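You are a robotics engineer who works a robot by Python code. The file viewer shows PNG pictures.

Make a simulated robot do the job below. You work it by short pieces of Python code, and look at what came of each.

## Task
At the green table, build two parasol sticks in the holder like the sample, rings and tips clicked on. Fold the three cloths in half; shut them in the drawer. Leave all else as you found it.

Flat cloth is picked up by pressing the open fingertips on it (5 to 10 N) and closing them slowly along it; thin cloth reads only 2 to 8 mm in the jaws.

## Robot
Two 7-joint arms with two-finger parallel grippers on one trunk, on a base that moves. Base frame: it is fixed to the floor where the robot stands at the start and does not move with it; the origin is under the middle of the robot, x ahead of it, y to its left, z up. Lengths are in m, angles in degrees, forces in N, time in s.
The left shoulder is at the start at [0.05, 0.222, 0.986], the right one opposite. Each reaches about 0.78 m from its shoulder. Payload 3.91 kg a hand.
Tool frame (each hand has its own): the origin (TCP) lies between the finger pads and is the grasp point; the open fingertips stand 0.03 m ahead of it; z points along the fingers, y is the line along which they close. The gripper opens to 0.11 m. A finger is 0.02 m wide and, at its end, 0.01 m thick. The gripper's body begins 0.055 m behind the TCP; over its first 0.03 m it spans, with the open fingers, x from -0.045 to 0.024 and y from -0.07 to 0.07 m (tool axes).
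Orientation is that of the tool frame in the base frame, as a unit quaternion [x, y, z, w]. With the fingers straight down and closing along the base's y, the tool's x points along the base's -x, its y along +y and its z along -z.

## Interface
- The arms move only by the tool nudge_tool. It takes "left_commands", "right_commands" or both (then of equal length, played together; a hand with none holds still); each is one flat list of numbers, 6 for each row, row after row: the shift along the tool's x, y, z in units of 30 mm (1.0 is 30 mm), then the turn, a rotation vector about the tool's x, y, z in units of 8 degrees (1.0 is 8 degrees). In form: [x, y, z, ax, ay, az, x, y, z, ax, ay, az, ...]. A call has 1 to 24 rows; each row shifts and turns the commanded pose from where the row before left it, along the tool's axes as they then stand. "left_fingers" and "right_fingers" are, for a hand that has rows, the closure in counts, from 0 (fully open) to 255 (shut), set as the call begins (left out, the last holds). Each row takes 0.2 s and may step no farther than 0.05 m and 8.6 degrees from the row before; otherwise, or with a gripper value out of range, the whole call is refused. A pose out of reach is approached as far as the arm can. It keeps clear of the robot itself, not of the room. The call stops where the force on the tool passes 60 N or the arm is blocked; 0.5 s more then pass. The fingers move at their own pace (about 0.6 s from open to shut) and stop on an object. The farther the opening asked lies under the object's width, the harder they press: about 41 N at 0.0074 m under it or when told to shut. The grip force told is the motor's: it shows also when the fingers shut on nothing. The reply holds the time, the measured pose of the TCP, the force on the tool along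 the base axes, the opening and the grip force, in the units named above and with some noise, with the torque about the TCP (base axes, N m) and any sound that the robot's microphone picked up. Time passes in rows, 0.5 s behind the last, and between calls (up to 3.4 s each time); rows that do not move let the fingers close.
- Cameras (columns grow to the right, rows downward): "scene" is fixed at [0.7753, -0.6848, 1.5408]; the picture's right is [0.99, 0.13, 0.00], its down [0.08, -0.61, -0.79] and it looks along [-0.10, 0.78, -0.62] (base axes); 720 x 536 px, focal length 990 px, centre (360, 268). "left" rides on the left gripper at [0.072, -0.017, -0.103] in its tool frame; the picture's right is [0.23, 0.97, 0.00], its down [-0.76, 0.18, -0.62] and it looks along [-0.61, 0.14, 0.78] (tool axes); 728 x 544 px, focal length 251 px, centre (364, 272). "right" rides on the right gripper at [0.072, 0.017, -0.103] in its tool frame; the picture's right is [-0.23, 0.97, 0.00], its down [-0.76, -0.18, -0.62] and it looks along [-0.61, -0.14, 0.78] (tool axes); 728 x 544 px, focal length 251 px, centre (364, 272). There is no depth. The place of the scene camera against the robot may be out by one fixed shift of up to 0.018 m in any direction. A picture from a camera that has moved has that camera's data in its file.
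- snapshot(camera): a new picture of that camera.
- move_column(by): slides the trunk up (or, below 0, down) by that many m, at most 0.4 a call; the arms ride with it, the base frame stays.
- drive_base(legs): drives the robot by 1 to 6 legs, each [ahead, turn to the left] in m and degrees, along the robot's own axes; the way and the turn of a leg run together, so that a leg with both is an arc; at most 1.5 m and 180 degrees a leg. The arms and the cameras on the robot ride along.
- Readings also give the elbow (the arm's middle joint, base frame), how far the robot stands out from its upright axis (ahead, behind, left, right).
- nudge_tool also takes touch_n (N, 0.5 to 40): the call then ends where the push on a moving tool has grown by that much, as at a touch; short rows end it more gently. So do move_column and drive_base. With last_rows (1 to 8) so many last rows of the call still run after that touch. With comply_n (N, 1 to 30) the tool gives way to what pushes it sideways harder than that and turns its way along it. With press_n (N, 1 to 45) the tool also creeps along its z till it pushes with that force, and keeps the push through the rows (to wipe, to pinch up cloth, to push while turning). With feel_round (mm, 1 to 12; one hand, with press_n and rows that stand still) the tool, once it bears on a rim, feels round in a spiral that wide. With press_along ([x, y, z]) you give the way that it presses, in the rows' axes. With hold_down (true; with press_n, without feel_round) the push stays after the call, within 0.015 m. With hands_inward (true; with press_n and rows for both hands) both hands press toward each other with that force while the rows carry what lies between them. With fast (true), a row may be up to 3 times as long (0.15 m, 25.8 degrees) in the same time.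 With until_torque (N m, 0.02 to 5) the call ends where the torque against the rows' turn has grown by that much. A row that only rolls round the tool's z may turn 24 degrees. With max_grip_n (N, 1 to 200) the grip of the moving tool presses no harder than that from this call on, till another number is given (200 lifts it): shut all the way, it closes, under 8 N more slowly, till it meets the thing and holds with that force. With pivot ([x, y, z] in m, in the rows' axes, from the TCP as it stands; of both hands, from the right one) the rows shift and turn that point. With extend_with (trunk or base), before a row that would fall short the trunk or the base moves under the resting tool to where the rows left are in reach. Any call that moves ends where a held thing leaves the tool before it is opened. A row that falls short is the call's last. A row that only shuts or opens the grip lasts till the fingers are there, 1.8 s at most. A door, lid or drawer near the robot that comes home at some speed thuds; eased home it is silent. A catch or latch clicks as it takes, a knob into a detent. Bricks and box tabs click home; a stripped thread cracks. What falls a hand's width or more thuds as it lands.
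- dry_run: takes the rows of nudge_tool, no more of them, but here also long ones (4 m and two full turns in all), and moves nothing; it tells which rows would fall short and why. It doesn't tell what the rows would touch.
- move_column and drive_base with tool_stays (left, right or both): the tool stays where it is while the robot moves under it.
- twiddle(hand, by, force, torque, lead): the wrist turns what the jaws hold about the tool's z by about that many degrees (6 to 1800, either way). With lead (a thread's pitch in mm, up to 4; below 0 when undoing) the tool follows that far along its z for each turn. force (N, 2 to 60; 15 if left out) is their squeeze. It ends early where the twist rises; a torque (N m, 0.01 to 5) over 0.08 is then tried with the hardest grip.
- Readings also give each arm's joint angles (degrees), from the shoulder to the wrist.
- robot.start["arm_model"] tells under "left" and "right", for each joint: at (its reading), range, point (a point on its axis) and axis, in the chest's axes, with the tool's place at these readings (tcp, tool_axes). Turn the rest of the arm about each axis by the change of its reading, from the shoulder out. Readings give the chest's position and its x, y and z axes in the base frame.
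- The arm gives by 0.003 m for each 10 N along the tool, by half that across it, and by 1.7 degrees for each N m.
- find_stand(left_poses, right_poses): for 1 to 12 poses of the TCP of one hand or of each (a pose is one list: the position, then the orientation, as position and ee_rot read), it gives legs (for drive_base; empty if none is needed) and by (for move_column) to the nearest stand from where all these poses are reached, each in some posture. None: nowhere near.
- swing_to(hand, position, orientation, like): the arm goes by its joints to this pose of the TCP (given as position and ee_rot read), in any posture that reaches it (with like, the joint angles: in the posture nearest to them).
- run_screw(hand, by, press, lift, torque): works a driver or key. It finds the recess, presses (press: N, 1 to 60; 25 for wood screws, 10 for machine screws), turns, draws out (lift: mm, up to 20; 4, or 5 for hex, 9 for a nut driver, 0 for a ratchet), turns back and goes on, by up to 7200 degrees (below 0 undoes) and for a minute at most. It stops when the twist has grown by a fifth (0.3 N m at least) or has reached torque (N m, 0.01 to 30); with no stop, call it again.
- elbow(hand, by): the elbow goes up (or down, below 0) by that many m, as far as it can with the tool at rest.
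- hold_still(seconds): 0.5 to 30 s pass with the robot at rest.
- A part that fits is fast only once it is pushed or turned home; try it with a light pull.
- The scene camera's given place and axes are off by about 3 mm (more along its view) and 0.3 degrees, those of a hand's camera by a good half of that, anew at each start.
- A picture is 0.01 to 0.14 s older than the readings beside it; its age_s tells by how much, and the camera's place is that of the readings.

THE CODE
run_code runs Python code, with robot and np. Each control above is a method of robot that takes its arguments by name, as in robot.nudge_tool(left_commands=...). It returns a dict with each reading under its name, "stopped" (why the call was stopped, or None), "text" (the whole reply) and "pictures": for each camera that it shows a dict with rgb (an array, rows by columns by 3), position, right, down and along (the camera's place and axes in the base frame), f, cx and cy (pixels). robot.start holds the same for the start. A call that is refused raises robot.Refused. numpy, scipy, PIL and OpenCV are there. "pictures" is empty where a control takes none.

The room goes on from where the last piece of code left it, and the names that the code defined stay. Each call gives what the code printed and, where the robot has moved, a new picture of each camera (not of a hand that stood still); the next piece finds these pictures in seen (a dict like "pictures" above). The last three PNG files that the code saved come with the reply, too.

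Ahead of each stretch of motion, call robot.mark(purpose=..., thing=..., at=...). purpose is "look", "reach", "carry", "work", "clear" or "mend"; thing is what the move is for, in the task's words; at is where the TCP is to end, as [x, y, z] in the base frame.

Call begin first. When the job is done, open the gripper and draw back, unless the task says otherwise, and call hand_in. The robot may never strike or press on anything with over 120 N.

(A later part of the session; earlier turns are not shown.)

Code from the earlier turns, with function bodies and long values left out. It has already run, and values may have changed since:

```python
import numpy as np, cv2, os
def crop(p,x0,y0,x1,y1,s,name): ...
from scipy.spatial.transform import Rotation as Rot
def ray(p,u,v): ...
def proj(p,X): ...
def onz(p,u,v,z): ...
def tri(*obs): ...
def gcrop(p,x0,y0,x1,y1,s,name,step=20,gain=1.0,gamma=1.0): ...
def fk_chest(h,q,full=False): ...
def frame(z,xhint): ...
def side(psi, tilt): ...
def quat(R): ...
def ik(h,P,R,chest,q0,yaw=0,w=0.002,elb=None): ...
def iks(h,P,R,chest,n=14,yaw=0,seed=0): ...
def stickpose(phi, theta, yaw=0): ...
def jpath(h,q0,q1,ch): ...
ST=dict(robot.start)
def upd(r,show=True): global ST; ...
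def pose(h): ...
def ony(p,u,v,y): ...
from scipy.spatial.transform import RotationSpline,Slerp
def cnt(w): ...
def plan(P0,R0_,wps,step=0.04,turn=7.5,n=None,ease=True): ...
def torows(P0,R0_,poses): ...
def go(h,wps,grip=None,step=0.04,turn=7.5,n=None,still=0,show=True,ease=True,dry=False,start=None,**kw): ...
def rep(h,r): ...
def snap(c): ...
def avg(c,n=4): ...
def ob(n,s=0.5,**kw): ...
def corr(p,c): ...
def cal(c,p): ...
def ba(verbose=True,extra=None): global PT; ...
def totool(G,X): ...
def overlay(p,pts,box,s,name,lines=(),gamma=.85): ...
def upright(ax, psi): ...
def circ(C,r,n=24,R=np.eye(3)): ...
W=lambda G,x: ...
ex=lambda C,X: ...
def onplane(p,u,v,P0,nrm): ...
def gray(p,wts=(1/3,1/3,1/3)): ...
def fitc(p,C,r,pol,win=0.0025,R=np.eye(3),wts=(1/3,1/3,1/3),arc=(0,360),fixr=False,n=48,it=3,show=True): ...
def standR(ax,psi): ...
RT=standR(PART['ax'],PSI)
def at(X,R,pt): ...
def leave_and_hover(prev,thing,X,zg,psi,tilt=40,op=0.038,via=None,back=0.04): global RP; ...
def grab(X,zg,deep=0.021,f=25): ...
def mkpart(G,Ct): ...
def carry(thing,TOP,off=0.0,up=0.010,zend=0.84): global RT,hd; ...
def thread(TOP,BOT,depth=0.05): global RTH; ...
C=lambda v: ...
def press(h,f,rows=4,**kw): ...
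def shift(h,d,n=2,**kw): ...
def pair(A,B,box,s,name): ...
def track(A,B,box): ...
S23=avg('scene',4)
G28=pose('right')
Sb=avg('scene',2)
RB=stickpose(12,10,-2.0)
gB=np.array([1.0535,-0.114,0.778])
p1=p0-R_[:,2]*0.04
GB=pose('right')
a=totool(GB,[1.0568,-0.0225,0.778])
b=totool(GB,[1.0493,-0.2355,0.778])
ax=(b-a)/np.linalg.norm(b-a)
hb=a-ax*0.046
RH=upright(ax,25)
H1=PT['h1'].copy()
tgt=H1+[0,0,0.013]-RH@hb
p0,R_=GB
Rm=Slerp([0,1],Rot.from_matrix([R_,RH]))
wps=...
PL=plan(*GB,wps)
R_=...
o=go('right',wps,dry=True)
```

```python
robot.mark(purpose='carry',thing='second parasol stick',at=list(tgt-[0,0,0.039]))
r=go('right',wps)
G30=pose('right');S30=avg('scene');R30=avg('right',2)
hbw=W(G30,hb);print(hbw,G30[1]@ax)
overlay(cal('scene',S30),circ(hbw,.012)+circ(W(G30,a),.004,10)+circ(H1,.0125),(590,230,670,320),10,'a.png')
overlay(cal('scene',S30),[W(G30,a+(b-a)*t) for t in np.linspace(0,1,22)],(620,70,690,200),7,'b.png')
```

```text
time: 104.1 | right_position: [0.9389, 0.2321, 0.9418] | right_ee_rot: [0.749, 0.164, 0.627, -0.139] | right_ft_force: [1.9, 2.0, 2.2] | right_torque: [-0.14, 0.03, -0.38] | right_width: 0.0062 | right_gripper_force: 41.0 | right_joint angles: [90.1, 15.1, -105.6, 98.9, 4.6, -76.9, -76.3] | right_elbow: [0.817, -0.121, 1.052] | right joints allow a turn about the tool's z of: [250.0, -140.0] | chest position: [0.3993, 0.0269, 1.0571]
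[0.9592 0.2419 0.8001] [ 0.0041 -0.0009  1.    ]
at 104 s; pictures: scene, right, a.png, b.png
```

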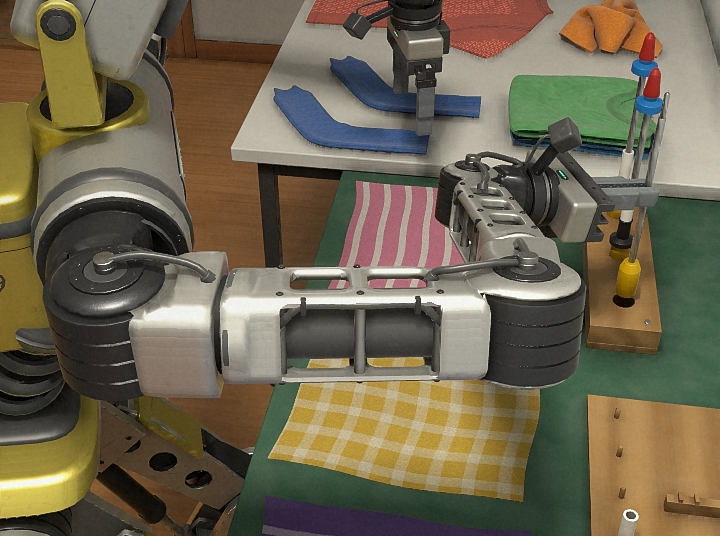

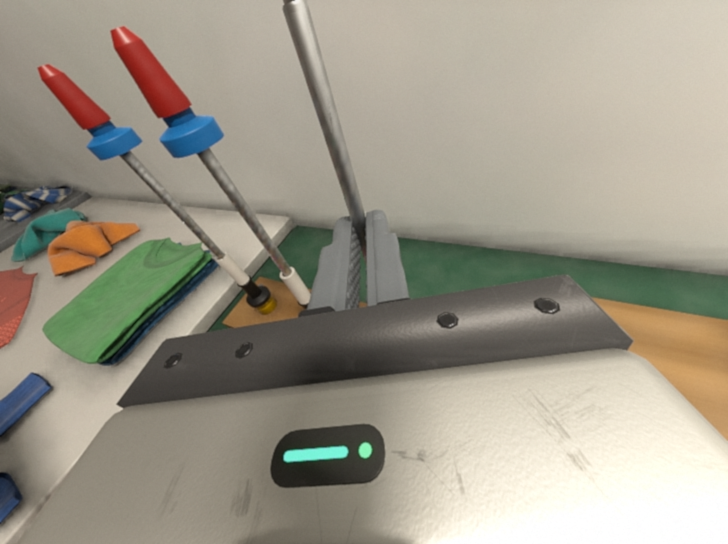

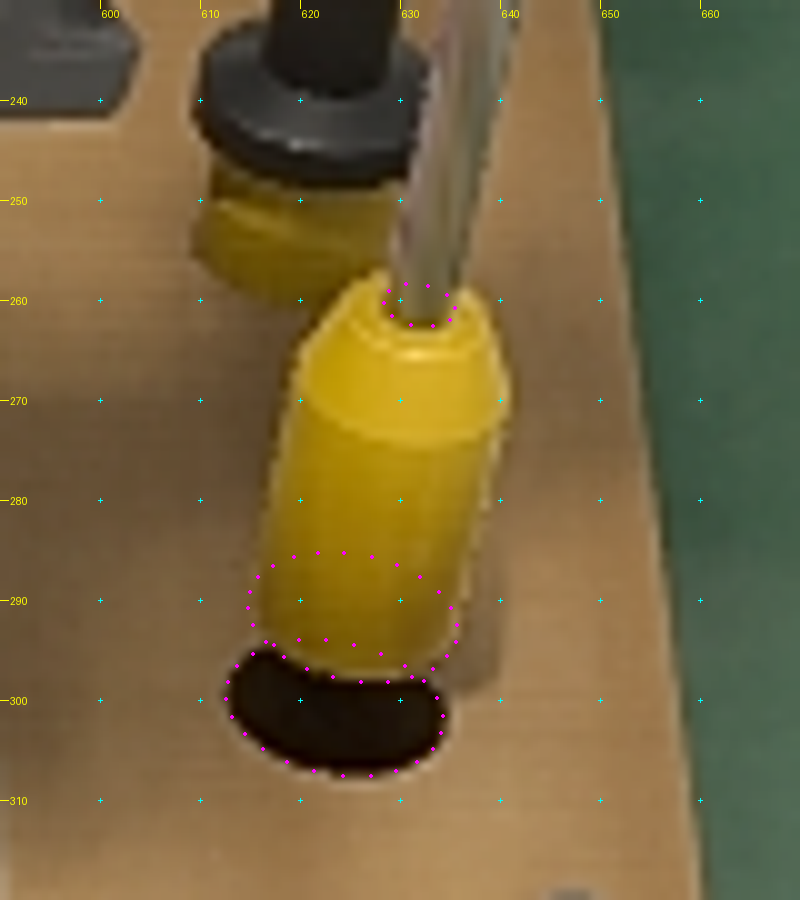

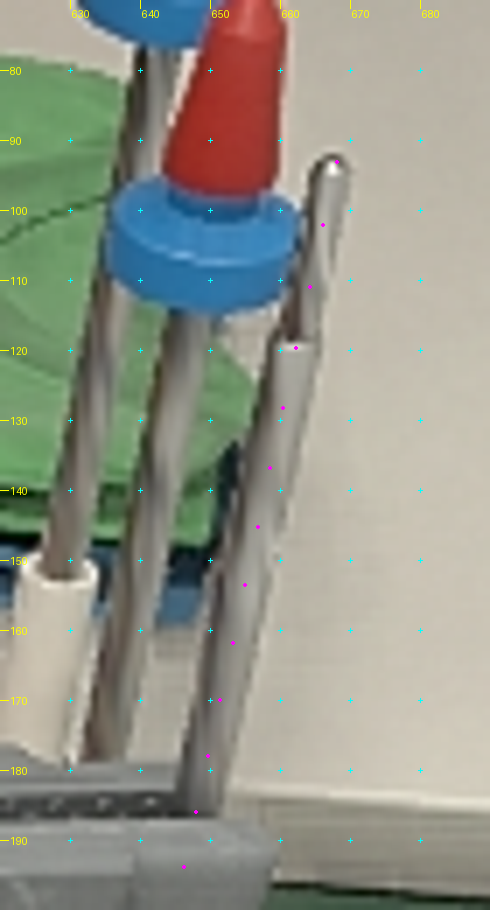

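```python
p0,R_=G30;d=np.array([H1[0]-hbw[0]-0.0005,H1[1]-hbw[1],0])
r=go('right',[(p0+d+[0,0,-0.006],None),(p0+d+[0,0,-0.044],None)],step=0.005,touch_n=6,ease=False)
dz=(pose('right')[0]-p0);print(dz)
if dz[2]<-0.036:
    RUN2=np.array([0.9398,-0.2699,0.7925])
    p0,R_=pose('right')
    r=leave_and_hover('second parasol stick','black runner',RUN2,0.785,8,op=0.038,back=0.038)
    R31=avg('right',3);S31=avg('scene',4);c=cal('right',R31)
    Cr=fitc(c,RUN2,.00425,1,win=.002)[0]
    overlay(c,circ(Cr,.0085),(290,150,480,300),5,'a.png')
    TOP=np.array([H1[0]-0.0005,H1[1]-0.0005,1.0215])
    overlay(cal('scene',S31),circ(TOP,.003,8),(625,100,690,170),10,'b.png')
```

```text
time: 106.6 | right_position: [0.9384, 0.2314, 0.9036] | right_ee_rot: [0.748, 0.166, 0.628, -0.138] | right_ft_force: [2.2, 3.1, 4.5] | right_torque: [-0.25, 0.2, -0.38] | right_width: 0.0062 | right_gripper_force: 41.4 | right_joint angles: [85.8, 14.1, -108.0, 96.5, -0.2, -76.6, -73.5] | right_elbow: [0.815, -0.117, 1.029] | right joints allow a turn about the tool's z of: [250.0, -140.0] | chest position: [0.3993, 0.0269, 1.057] | stopped in row 9 (right hand): the force on the tool changed by as much as was asked; the commanded pose now lies on the row's line, as far along as the tool got
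STOPPED stopped in row 9 (right hand): the force on the tool changed by as much as was asked; the commanded pose now lies on the row's line, as far along as the tool got
[-0.0005 -0.0007 -0.0382]
time: 110.5 | right_position: [0.9052, -0.275, 0.8438] | right_ee_rot: [0.903, 0.064, 0.423, -0.031] | right_ft_force: [0.9, 2.2, 2.2] | right_torque: [-0.15, 0.04, -0.47] | right_width: 0.0382 | right_gripper_force: 0.1 | right_joint angles: [89.1, 109.7, -110.4, 129.2, 32.1, -37.0, -119.4] | right_elbow: [0.541, -0.463, 1.051] | right joints allow a turn about the tool's z of: [340.0, -170.0] | chest position: [0.3992, 0.0269, 1.0572]
circle [ 0.94   -0.2696  0.7925] dia 8.39 px [367.5  228.78] n 48 med 0.02
at 111 s; pictures: scene, right, a.png, b.png
```

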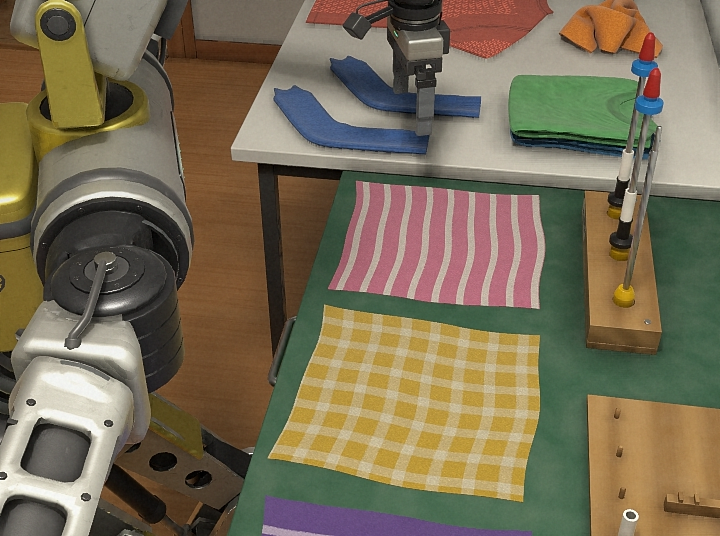

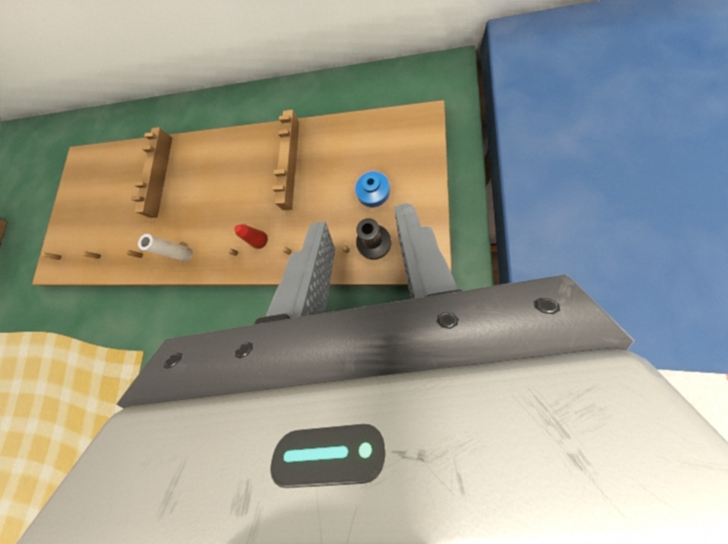

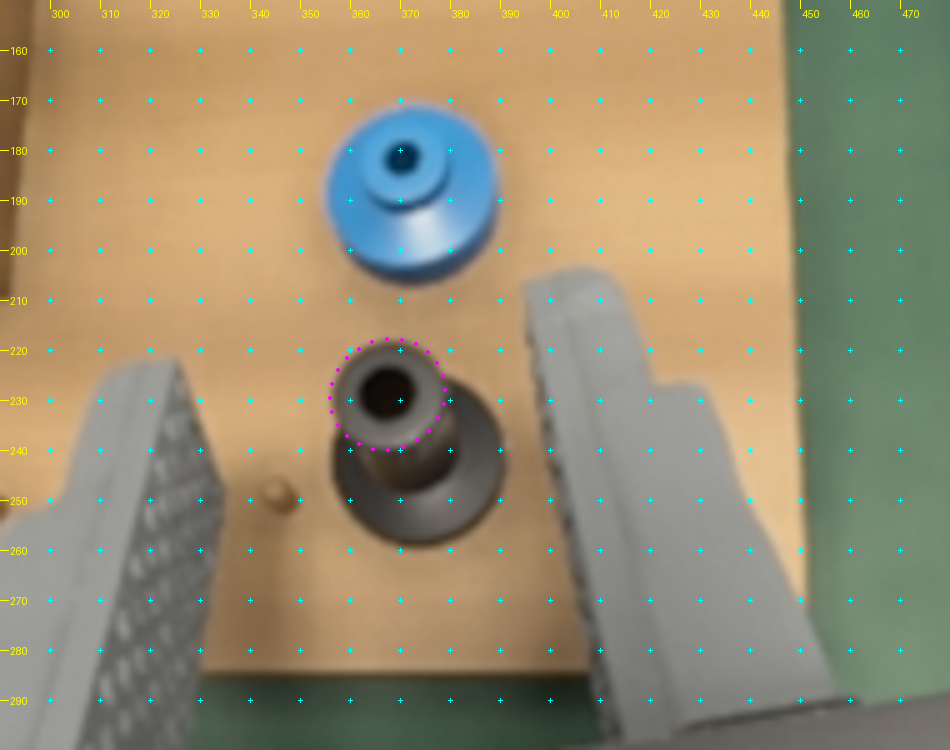

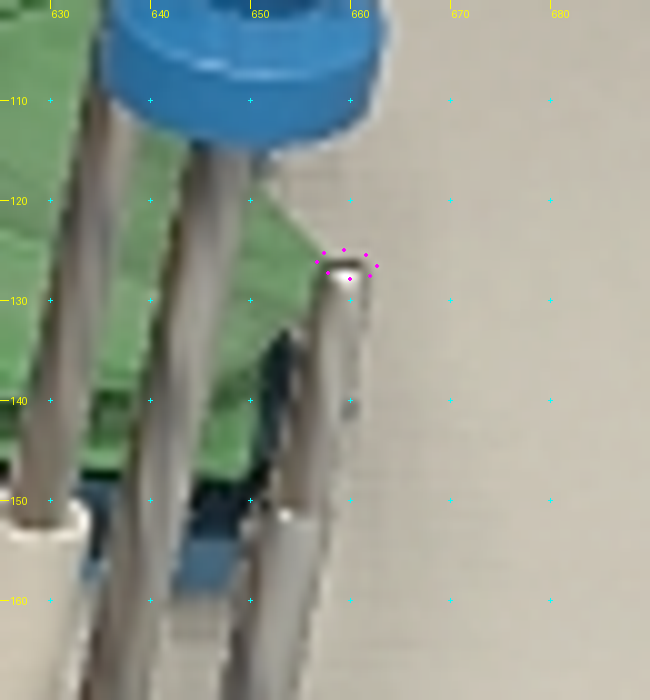

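```python
TOP=np.array([0.9587,0.2400,1.0215])
pre,G32,R32=grab(Cr,0.7845,f=25)
Ct=fitc(cal('right',R32),Cr,.00425,1,win=.002)[0];PART=mkpart(G32,Ct)
if 0.011<ST['right_width']<0.017:
    r=carry('black runner',TOP,off=0.042,up=0.008,zend=0.807)
    G33=pose('right');R33=avg('right',4);S33=avg('scene',3);c=cal('right',R33)
    fitc(c,W(G33,PART['top']),.00425,1,win=.002);print(W(G33,PART['top']))
    T=fitc(c,TOP,.0024,-1,win=.0014,wts=(1,0,0))[0]
    overlay(c,circ(TOP,.00275,10),(320,170,420,280),9,'a.png')
    overlay(cal('scene',S33),circ(TOP,.003,8)+circ(W(G33,PART['bot']),.0146),(590,70,680,150),10,'b.png')
```

```text
time: 113.3 | right_position: [0.9239, -0.2712, 0.7974] | right_ee_rot: [0.905, 0.064, 0.42, -0.03] | right_ft_force: [1.2, 2.0, 5.6] | right_mean force: [1.1, 1.92, 5.55] | right_torque: [-0.17, 0.49, -0.45] | right_width: 0.0148 | right_gripper_force: 24.0 | right_joint angles: [89.9, 101.8, -119.9, 122.1, 19.0, -33.4, -105.9] | right_elbow: [0.581, -0.457, 1.047] | right joints allow a turn about the tool's z of: [300.0, -70.0] | chest position: [0.3993, 0.0269, 1.0572]
circle [ 0.94   -0.2692  0.7925] dia 8.71 px [360.09 230.51] n 48 med 0.02
{'top': array([0.0067, 0.0003, 0.0156]), 'ax': array([ 0.7637, -0.0005, -0.6455]), 'h': np.float64(0.033499999999999974), 'bot': array([-0.0188,  0.0003,  0.0372])}
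time: 117.2 | right_position: [0.908, 0.2157, 1.0673] | right_ee_rot: [0.886, 0.192, 0.412, -0.092] | right_ft_force: [2.2, 4.2, 2.2] | right_torque: [-0.48, 0.16, -0.38] | right_width: 0.0148 | right_gripper_force: 24.4 | right_joint angles: [107.0, 15.9, -85.3, 93.7, 59.2, -83.8, -105.6] | right_elbow: [0.805, -0.129, 1.144] | right joints allow a turn about the tool's z of: [330.0, -70.0] | chest position: [0.3993, 0.0268, 1.0568]
circle [0.9229 0.2222 1.0624] dia 8.86 px [360.08 230.5 ] n 48 med 0.03
[0.9229 0.2222 1.0624]
circle [0.9587 0.24   1.0215] dia 4.2 px [361.4  198.48] n 48 med 0.14
at 117 s; pictures: scene, right, a.png, b.png
```

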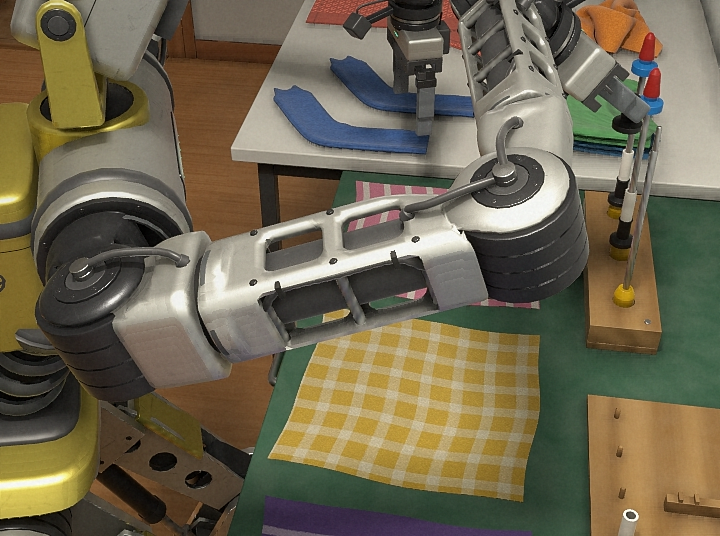

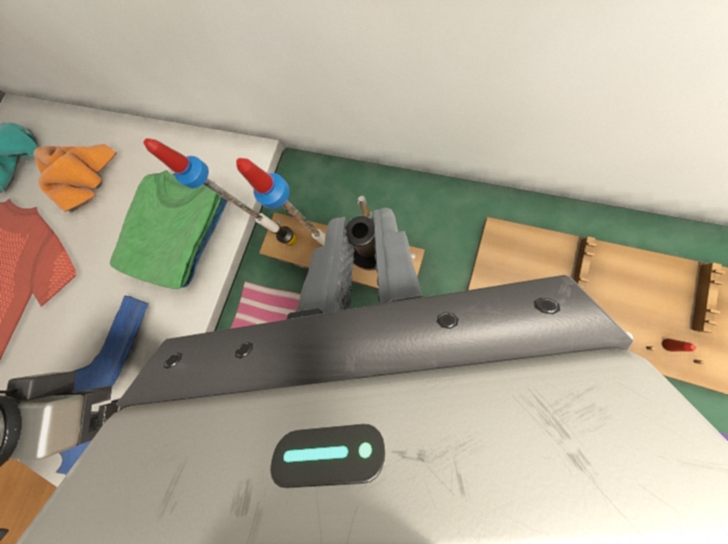

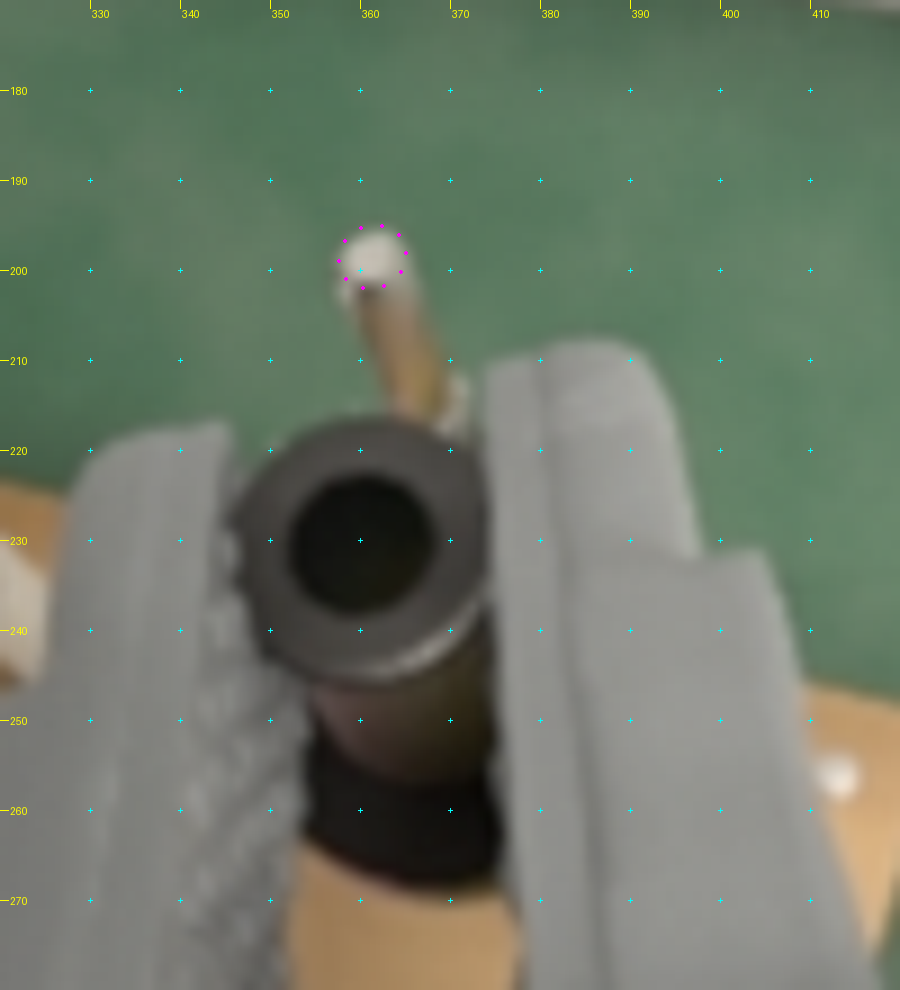

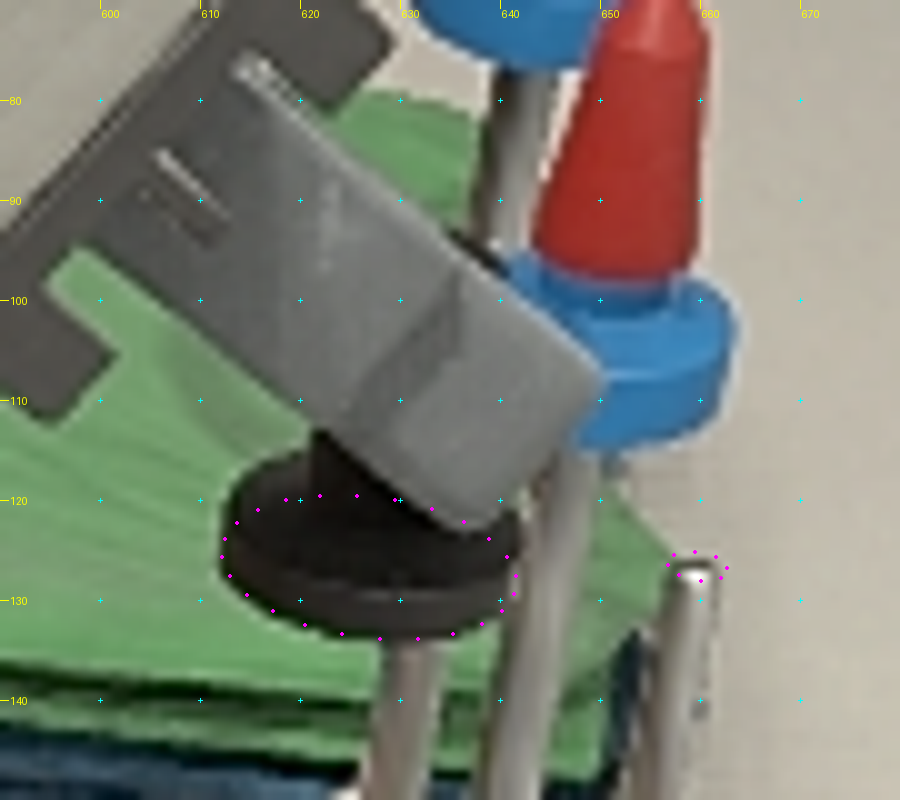

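```python
go('right',[(at(TOP+[0,0,0.008],RT,PART['bot']),RT)],step=0.02,show=False)
ok=thread(TOP,np.array([0.9592,0.2407,0.8065]))
zb=W(pose('right'),PART['bot'])[2]
if ok and zb<0.8095:
    r=leave_and_hover('black runner','white sleeve',PT['sl2'],0.787,0)
    R34=avg('right',3);S34=avg('scene',3);c=cal('right',R34)
    Cs=fitc(c,PT['sl2'],.00425,1,win=.002)[0]
    overlay(c,circ(Cs,.007),(300,150,480,300),5,'a.png')
    overlay(cal('scene',S34),circ(TOP,.003,8),(600,110,690,320),5,'b.png')
```

```text
time: 121.0 | right_position: [0.9436, 0.2337, 1.0096] | right_ee_rot: [0.885, 0.197, 0.411, -0.093] | right_ft_force: [1.2, 1.5, 3.3] | right_torque: [-0.29, 0.13, -0.32] | right_width: 0.0148 | right_gripper_force: 24.0 | right_joint angles: [101.0, 14.0, -90.1, 87.5, 53.3, -75.6, -106.4] | right_elbow: [0.811, -0.116, 1.113] | right joints allow a turn about the tool's z of: [320.0, -70.0] | chest position: [0.3993, 0.0269, 1.0576]
[0.9584 0.2404 0.9712]
time: 123.1 | right_position: [0.9441, 0.2345, 0.8564] | right_ee_rot: [0.885, 0.197, 0.411, -0.093] | right_ft_force: [1.2, 4.4, 2.7] | right_torque: [-0.43, 0.08, -0.53] | right_width: 0.0148 | right_gripper_force: 24.4 | right_joint angles: [87.2, 13.0, -100.9, 87.1, 36.7, -66.7, -94.2] | right_elbow: [0.815, -0.11, 1.038] | right joints allow a turn about the tool's z of: [290.0, -110.0] | chest position: [0.3993, 0.0269, 1.0557]
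time: 124.7 | right_position: [0.9446, 0.2337, 0.8455] | right_ee_rot: [0.886, 0.195, 0.412, -0.091] | right_ft_force: [2.1, 2.4, 2.3] | right_torque: [-0.32, 0.13, -0.3] | right_width: 0.0148 | right_gripper_force: 24.2 | right_joint angles: [86.0, 12.7, -101.5, 86.4, 35.4, -66.4, -93.4] | right_elbow: [0.814, -0.109, 1.031] | right joints allow a turn about the tool's z of: [290.0, -110.0] | chest position: [0.3992, 0.0269, 1.0557] | stopped in row 5 (right hand): the force on the tool changed by as much as was asked; the commanded pose now lies on the row's line, as far along as the tool got
STOPPED stopped in row 5 (right hand): the force on the tool changed by as much as was asked; the commanded pose now lies on the row's line, as far along as the tool got
[0.9595 0.2403 0.8071]
time: 127.7 | right_position: [0.9045, -0.0837, 0.8469] | right_ee_rot: [0.906, 0.0, 0.423, -0.001] | right_ft_force: [3.2, 1.5, 2.8] | right_torque: [-0.04, 0.37, -0.4] | right_width: 0.0378 | right_gripper_force: 0.0 | right_joint angles: [86.9, 65.1, -107.8, 134.1, 23.7, -82.0, -78.7] | right_elbow: [0.745, -0.363, 1.042] | right joints allow a turn about the tool's z of: [340.0, -110.0] | chest position: [0.3993, 0.0271, 1.0559]
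circle [ 0.939  -0.0831  0.7985] dia 8.49 px [367.31 227.85] n 48 med 0.05
at 128 s; pictures: scene, right, a.png, b.png
```

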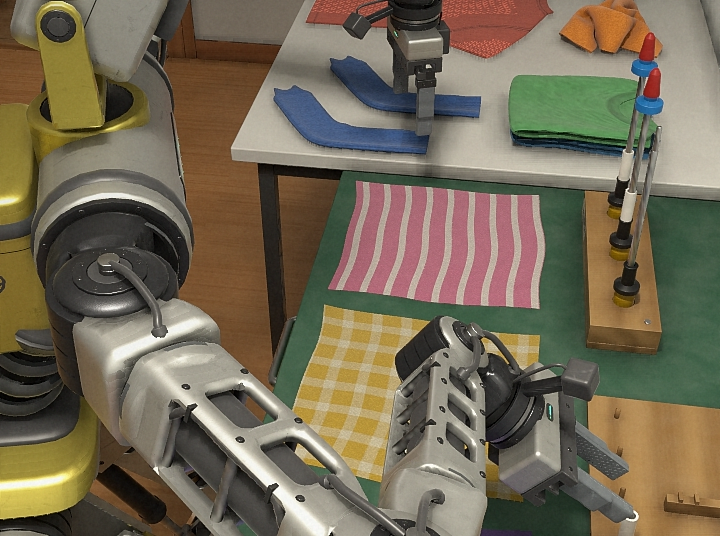

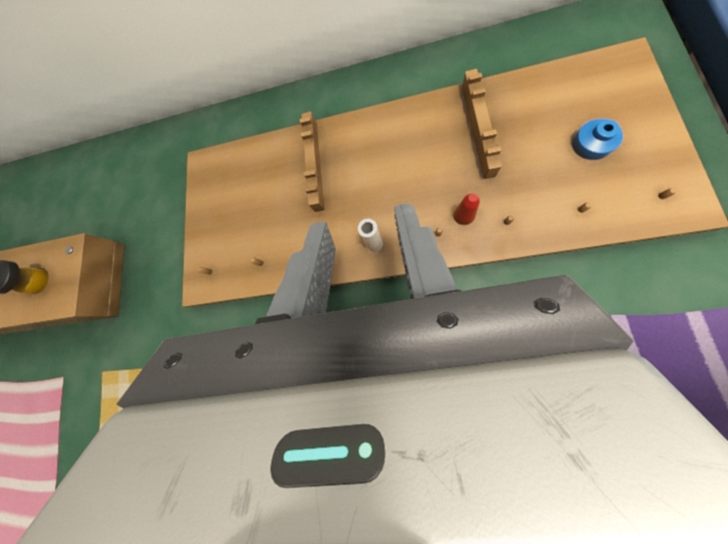

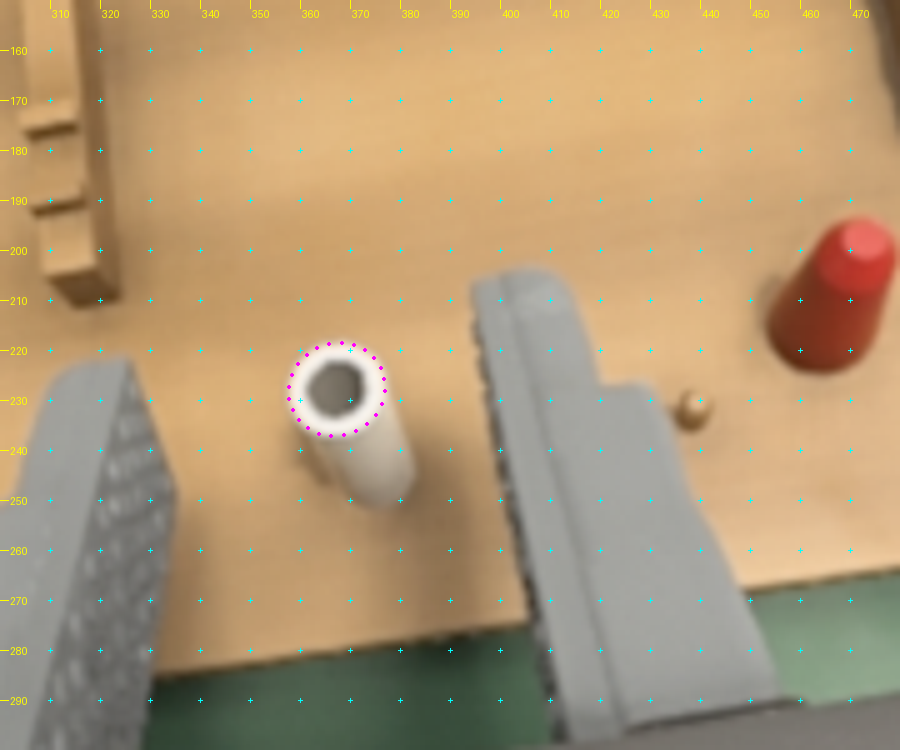

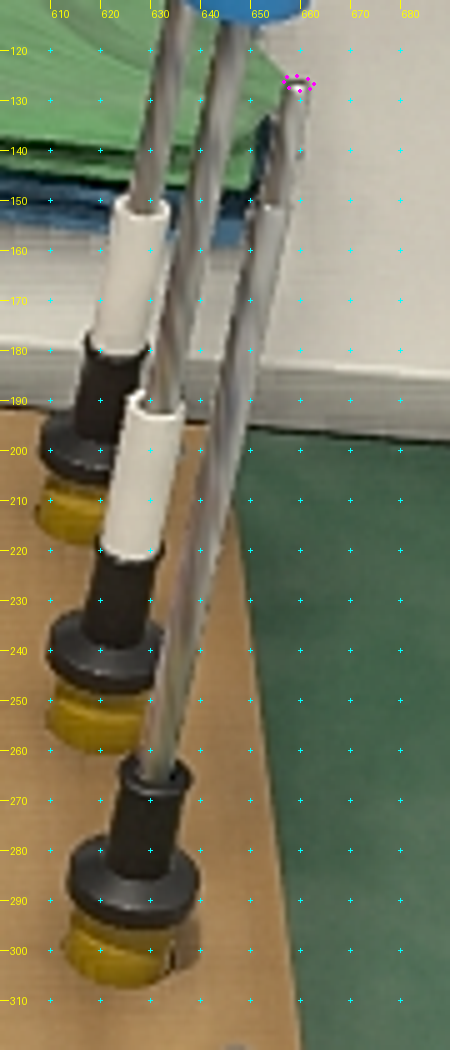

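```python
print('rod top moved',track(S31,S34,(652,120,666,140)))
pre,G35,R35=grab(Cs,0.788)
Ct=fitc(cal('right',R35),Cs,.00425,1,win=.002)[0];PART=mkpart(G35,Ct)
ok=False
if 0.009<ST['right_width']<0.015 and abs(PART['top'][1])<0.0015:
    r=carry('white sleeve',TOP,zend=0.841)
    G=pose('right');A=fitc(cal('right',avg('right',2)),W(G,PART['top']),.00425,1,win=.002)[0]
    print(W(G,PART['bot']),A-W(G,PART['top']))
    if np.linalg.norm(A-W(G,PART['top']))<0.0007:
        ok=thread(TOP,np.array([0.9592,0.2405,0.8405]))
gcrop(avg('scene',2),590,190,700,320,7,'b.png',step=10)
```

```text
rod top moved [ 0.04 -0.  ]
time: 130.5 | right_position: [0.9229, -0.0838, 0.8012] | right_ee_rot: [0.906, 0.001, 0.423, 0.004] | right_ft_force: [2.7, 3.8, 2.5] | right_mean force: [2.68, 3.22, 3.13] | right_torque: [-0.16, 0.21, -0.65] | right_width: 0.0125 | right_gripper_force: 22.0 | right_joint angles: [81.1, 62.0, -109.9, 126.5, 17.3, -77.1, -76.1] | right_elbow: [0.7531, -0.352, 1.025] | right joints allow a turn about the tool's z of: [340.0, -110.0] | chest position: [0.3993, 0.0269, 1.0559]
circle [ 0.9392 -0.0839  0.7985] dia 8.78 px [359.34 228.71] n 48 med 0.03
{'top': array([0.0084, 0.    , 0.0142]), 'ax': array([ 0.7666,  0.0081, -0.642 ]), 'h': np.float64(0.03952934580515555), 'bot': array([-0.0219, -0.0003,  0.0396])}
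time: 133.8 | right_position: [0.9442, 0.2329, 1.0744] | right_ee_rot: [0.884, 0.197, 0.415, -0.091] | right_ft_force: [-0.8, 2.2, 2.5] | right_torque: [-0.31, -0.22, -0.23] | right_width: 0.0125 | right_gripper_force: 21.6 | right_joint angles: [109.0, 12.8, -88.9, 83.0, 61.4, -77.1, -111.3] | right_elbow: [0.8, -0.114, 1.153] | right joints allow a turn about the tool's z of: [330.0, -60.0] | chest position: [0.3993, 0.0269, 1.0566]
circle [0.9592 0.2395 1.0718] dia 8.88 px [359.31 228.59] n 48 med 0.03
[0.9591 0.2401 1.0323] [ 0.0002 -0.0003  0.    ]
time: 136.4 | right_position: [0.9445, 0.2325, 1.0354] | right_ee_rot: [0.885, 0.199, 0.411, -0.088] | right_ft_force: [2.1, 3.9, 2.1] | right_torque: [-0.38, 0.04, -0.43] | right_width: 0.0125 | right_gripper_force: 22.6 | right_joint angles: [105.4, 13.5, -90.9, 85.6, 58.0, -75.8, -108.3] | right_elbow: [0.806, -0.116, 1.134] | right joints allow a turn about the tool's z of: [330.0, -70.0] | chest position: [0.3992, 0.0269, 1.0566] | stopped in row 10 (right hand): the force on the tool changed by as much as was asked; the commanded pose now lies on the row's line, as far along as the tool got
STOPPED stopped in row 10 (right hand): the force on the tool changed by as much as was asked; the commanded pose now lies on the row's line, as far along as the tool got
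[0.9591 0.2393 0.9931]
at 136 s; pictures: scene, right, b.png
```

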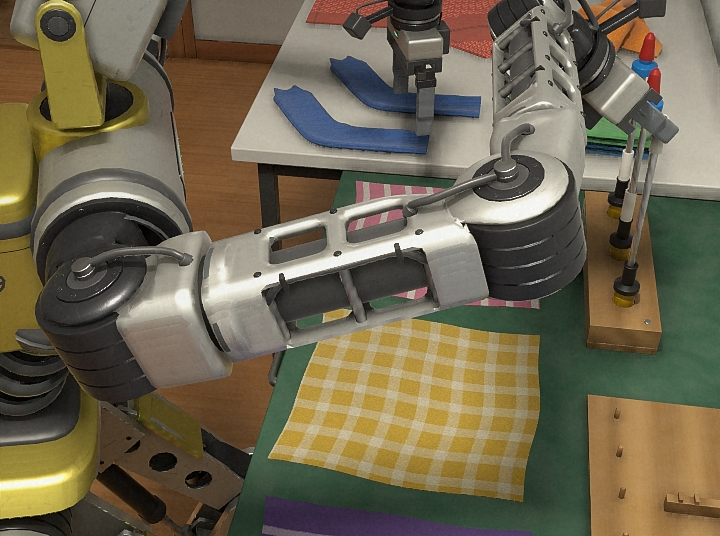

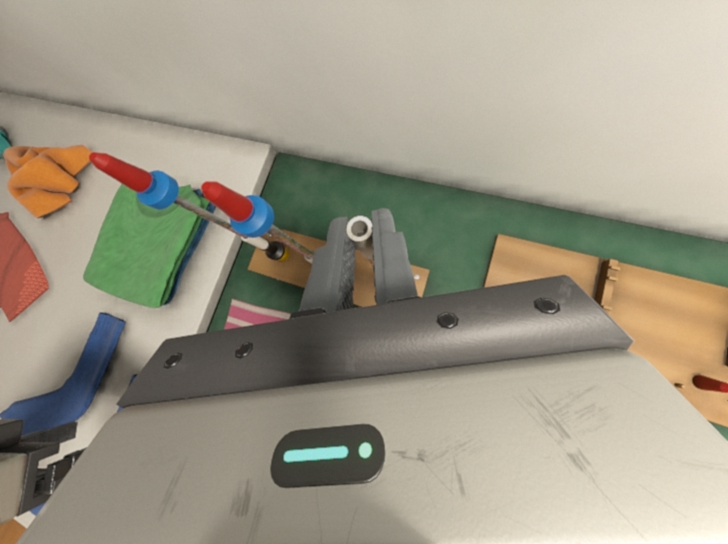

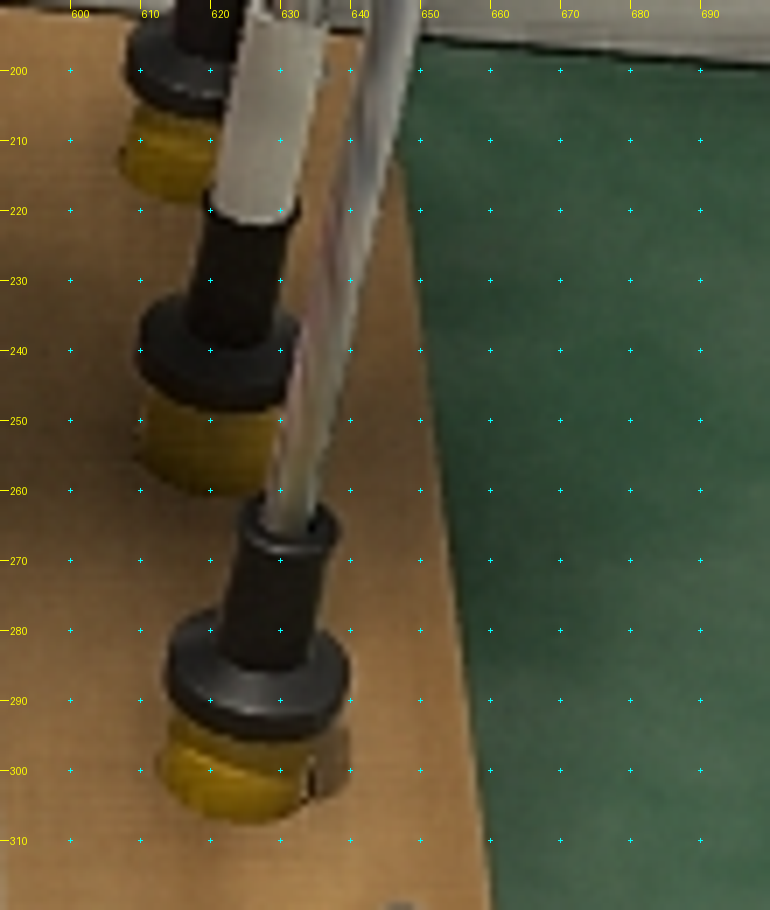

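```python
G=pose('right');Sx=avg('scene',4);Rx=avg('right',3)
overlay(cal('scene',Sx),circ(W(G,PART['bot']),.007,12)+circ([*TOP[:2],.993],.00375,8),(635,125,680,170),18,'b.png')
overlay(cal('right',Rx),circ(TOP,.00275,10),(335,205,385,260),16,'a.png')
print(track(S34,Sx,(642,160,660,180)))
```

```text
[0.15 0.35]
at 136 s; pictures: b.png, a.png
```

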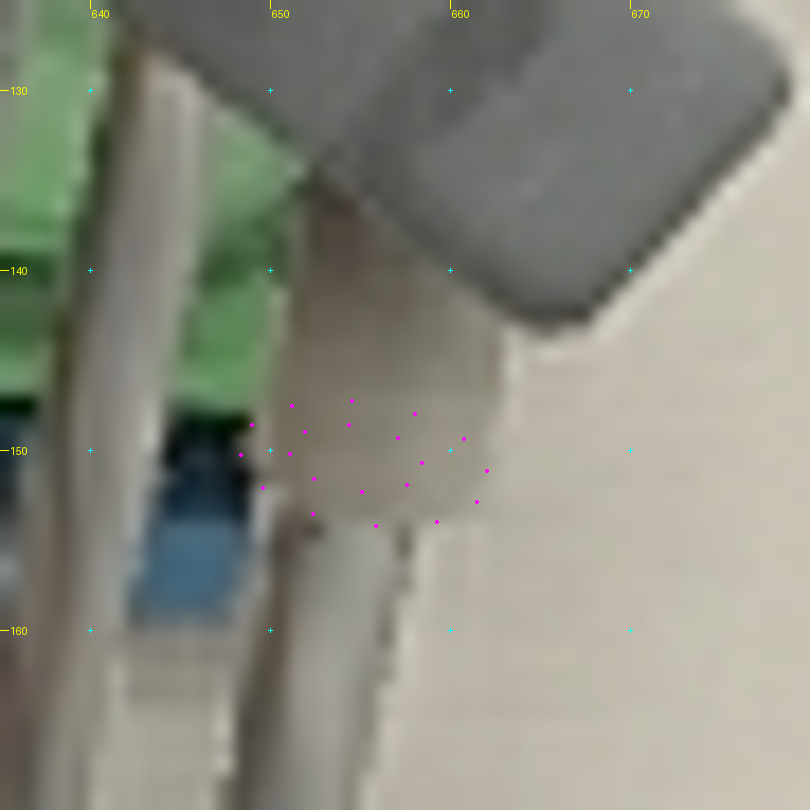

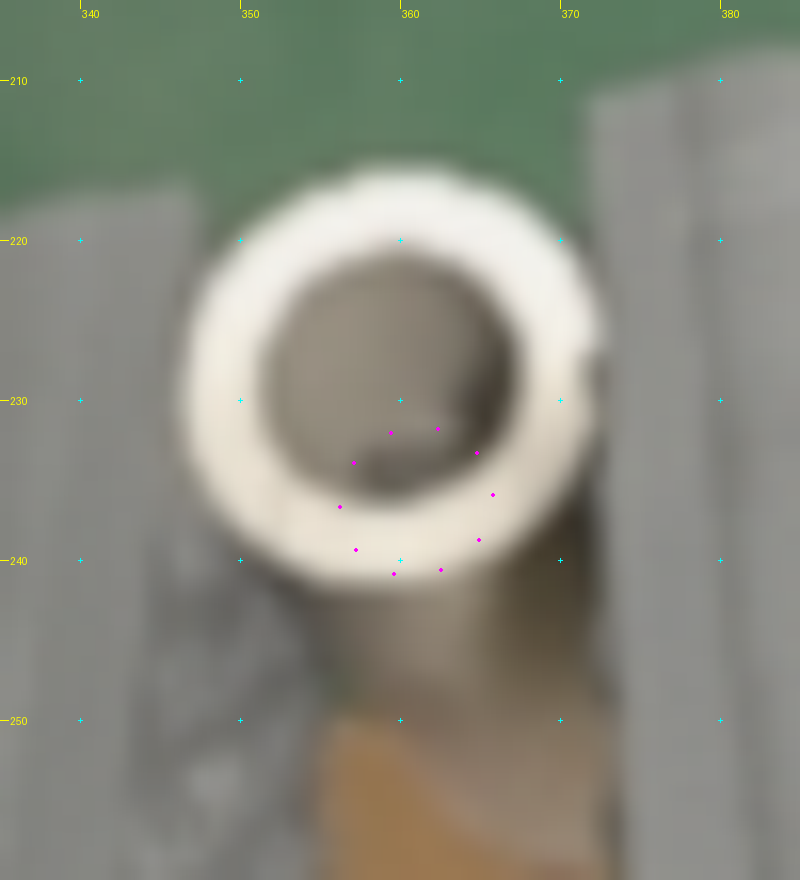

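```python
p0,R_=pose('right');d=np.array([-0.0005,0.001,0])
r=go('right',[(p0+d+[0,0,0.0015],None)],n=1,show=False)
p1=pose('right')[0];print(p1-p0)
r=go('right',[(p1+[0,0,-0.02],None)],step=0.005,touch_n=5,ease=False)
print(W(pose('right'),PART['bot']))
if not r['stopped']:
    BOT=np.array([0.9592,0.2405,0.8405])
    go('right',[(at(BOT+[0,0,0.012],RT,PART['bot']),RT)],step=0.022)
    r=go('right',[(at(BOT+[0,0,-0.006],RT,PART['bot']),RT)],step=0.004,touch_n=5,ease=False)
    print(W(pose('right'),PART['bot']))
gcrop(avg('scene',2),590,190,700,320,7,'b.png',step=10)
```

```text
[-0.0001  0.0011  0.0008]
time: 138.2 | right_position: [0.9444, 0.233, 1.0175] | right_ee_rot: [0.885, 0.198, 0.411, -0.088] | right_ft_force: [1.2, 2.4, 2.3] | right_torque: [-0.23, 0.09, -0.33] | right_width: 0.0125 | right_gripper_force: 21.7 | right_joint angles: [103.7, 13.7, -92.0, 86.7, 56.0, -74.9, -106.6] | right_elbow: [0.808, -0.116, 1.126] | right joints allow a turn about the tool's z of: [330.0, -70.0] | chest position: [0.3993, 0.0269, 1.0566]
[0.959  0.2398 0.9752]
time: 140.0 | right_position: [0.9444, 0.2339, 0.8944] | right_ee_rot: [0.884, 0.199, 0.414, -0.087] | right_ft_force: [2.0, 1.9, 1.2] | right_torque: [-0.31, 0.02, -0.2] | right_width: 0.0125 | right_gripper_force: 21.8 | right_joint angles: [91.6, 13.4, -99.6, 88.5, 41.1, -69.0, -96.4] | right_elbow: [0.815, -0.112, 1.062] | right joints allow a turn about the tool's z of: [300.0, -100.0] | chest position: [0.3993, 0.027, 1.0566]
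time: 141.5 | right_position: [0.9445, 0.2339, 0.8843] | right_ee_rot: [0.884, 0.199, 0.414, -0.087] | right_ft_force: [0.2, 1.7, 2.5] | right_torque: [-0.25, -0.03, -0.21] | right_width: 0.0125 | right_gripper_force: 21.5 | right_joint angles: [90.5, 13.2, -100.2, 88.2, 39.9, -68.5, -95.8] | right_elbow: [0.815, -0.111, 1.056] | right joints allow a turn about the tool's z of: [300.0, -110.0] | chest position: [0.3992, 0.0269, 1.0565] | stopped in row 5 (right hand): the force on the tool changed by as much as was asked; the commanded pose now lies on the row's line, as far along as the tool got
STOPPED stopped in row 5 (right hand): the force on the tool changed by as much as was asked; the commanded pose now lies on the row's line, as far along as the tool got
[0.9594 0.2407 0.8421]
at 142 s; pictures: scene, right, b.png
```

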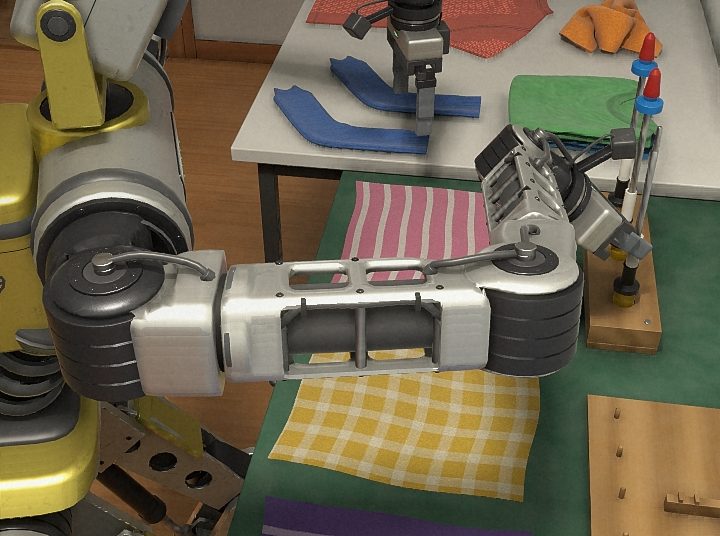

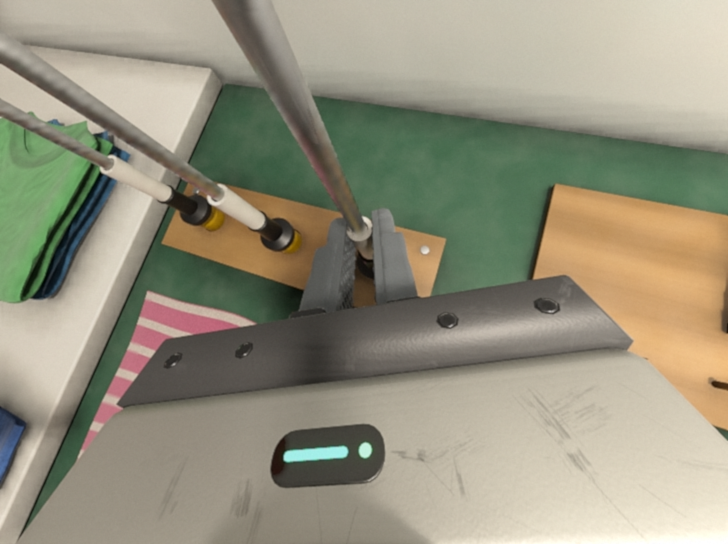

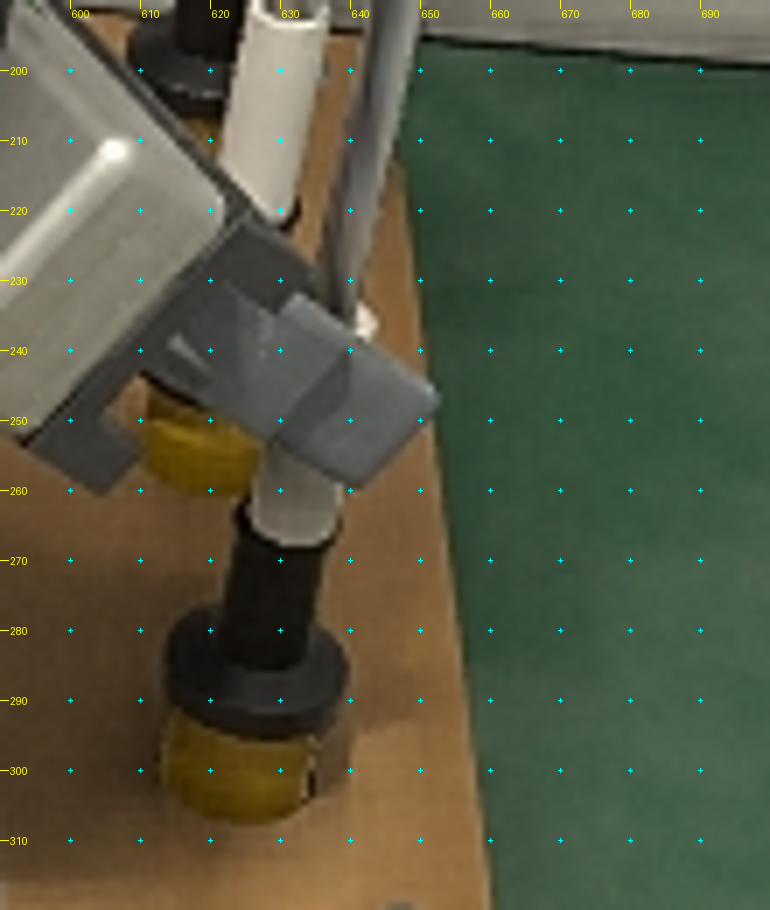

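```python
r=leave_and_hover('white sleeve','blue ring',PT['ring2'],0.775,8,op=0.038)
R36=avg('right',3);S36=avg('scene',3);c=cal('right',R36)
Cr=fitc(c,PT['ring2'],.003,1,win=.0015)[0]
print('rod top moved',track(S31,S36,(652,120,666,140)))
if np.linalg.norm(Cr-PT['ring2'])<0.002:
    pre,G37,R37=grab(Cr,0.775,deep=0.019,f=200)
    c=cal('right',R37);Ct=fitc(c,Cr,.003,1,win=.0015)[0];PART=mkpart(G37,Ct)
    overlay(c,circ([*Ct[:2],.7675],.015),(290,150,480,300),5,'a.png')
overlay(cal('scene',S36),circ(TOP,.003,8),(600,110,690,320),5,'b.png')
```

```text
time: 145.7 | right_position: [0.9509, -0.2756, 0.8321] | right_ee_rot: [0.905, 0.058, 0.421, -0.031] | right_ft_force: [2.2, 3.4, 1.9] | right_torque: [-0.21, 0.19, -0.73] | right_width: 0.0374 | right_gripper_force: 0.1 | right_joint angles: [84.5, 100.8, -106.2, 119.6, 33.7, -34.7, -116.7] | right_elbow: [0.588, -0.456, 1.053] | right joints allow a turn about the tool's z of: [310.0, -60.0] | chest position: [0.3993, 0.0269, 1.0546]
circle [ 0.9869 -0.2692  0.7757] dia 5.96 px [367.32 229.14] n 48 med 0.02
rod top moved [0.05 0.03]
time: 147.6 | right_position: [0.9724, -0.2705, 0.7871] | right_ee_rot: [0.904, 0.064, 0.422, -0.029] | right_ft_force: [-0.1, 2.5, 3.2] | right_mean force: [-0.22, 2.5, 2.98] | right_torque: [-0.13, 0.02, -0.31] | right_width: 0.0285 | right_gripper_force: 41.3 | right_joint angles: [82.0, 92.8, -111.8, 111.8, 21.2, -30.3, -103.8] | right_elbow: [0.626, -0.444, 1.047] | right joints allow a turn about the tool's z of: [280.0, -70.0] | chest position: [0.3993, 0.0269, 1.0546]
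circle [ 0.9869 -0.2688  0.7757] dia 6.29 px [362.96 237.09] n 48 med 0.02
{'top': array([0.0007, 0.0003, 0.0186]), 'ax': array([ 0.7665,  0.0016, -0.6422]), 'h': np.float64(0.016679013582056923), 'bot': array([-0.0121,  0.0003,  0.0293])}
at 148 s; pictures: scene, right, a.png, b.png
```

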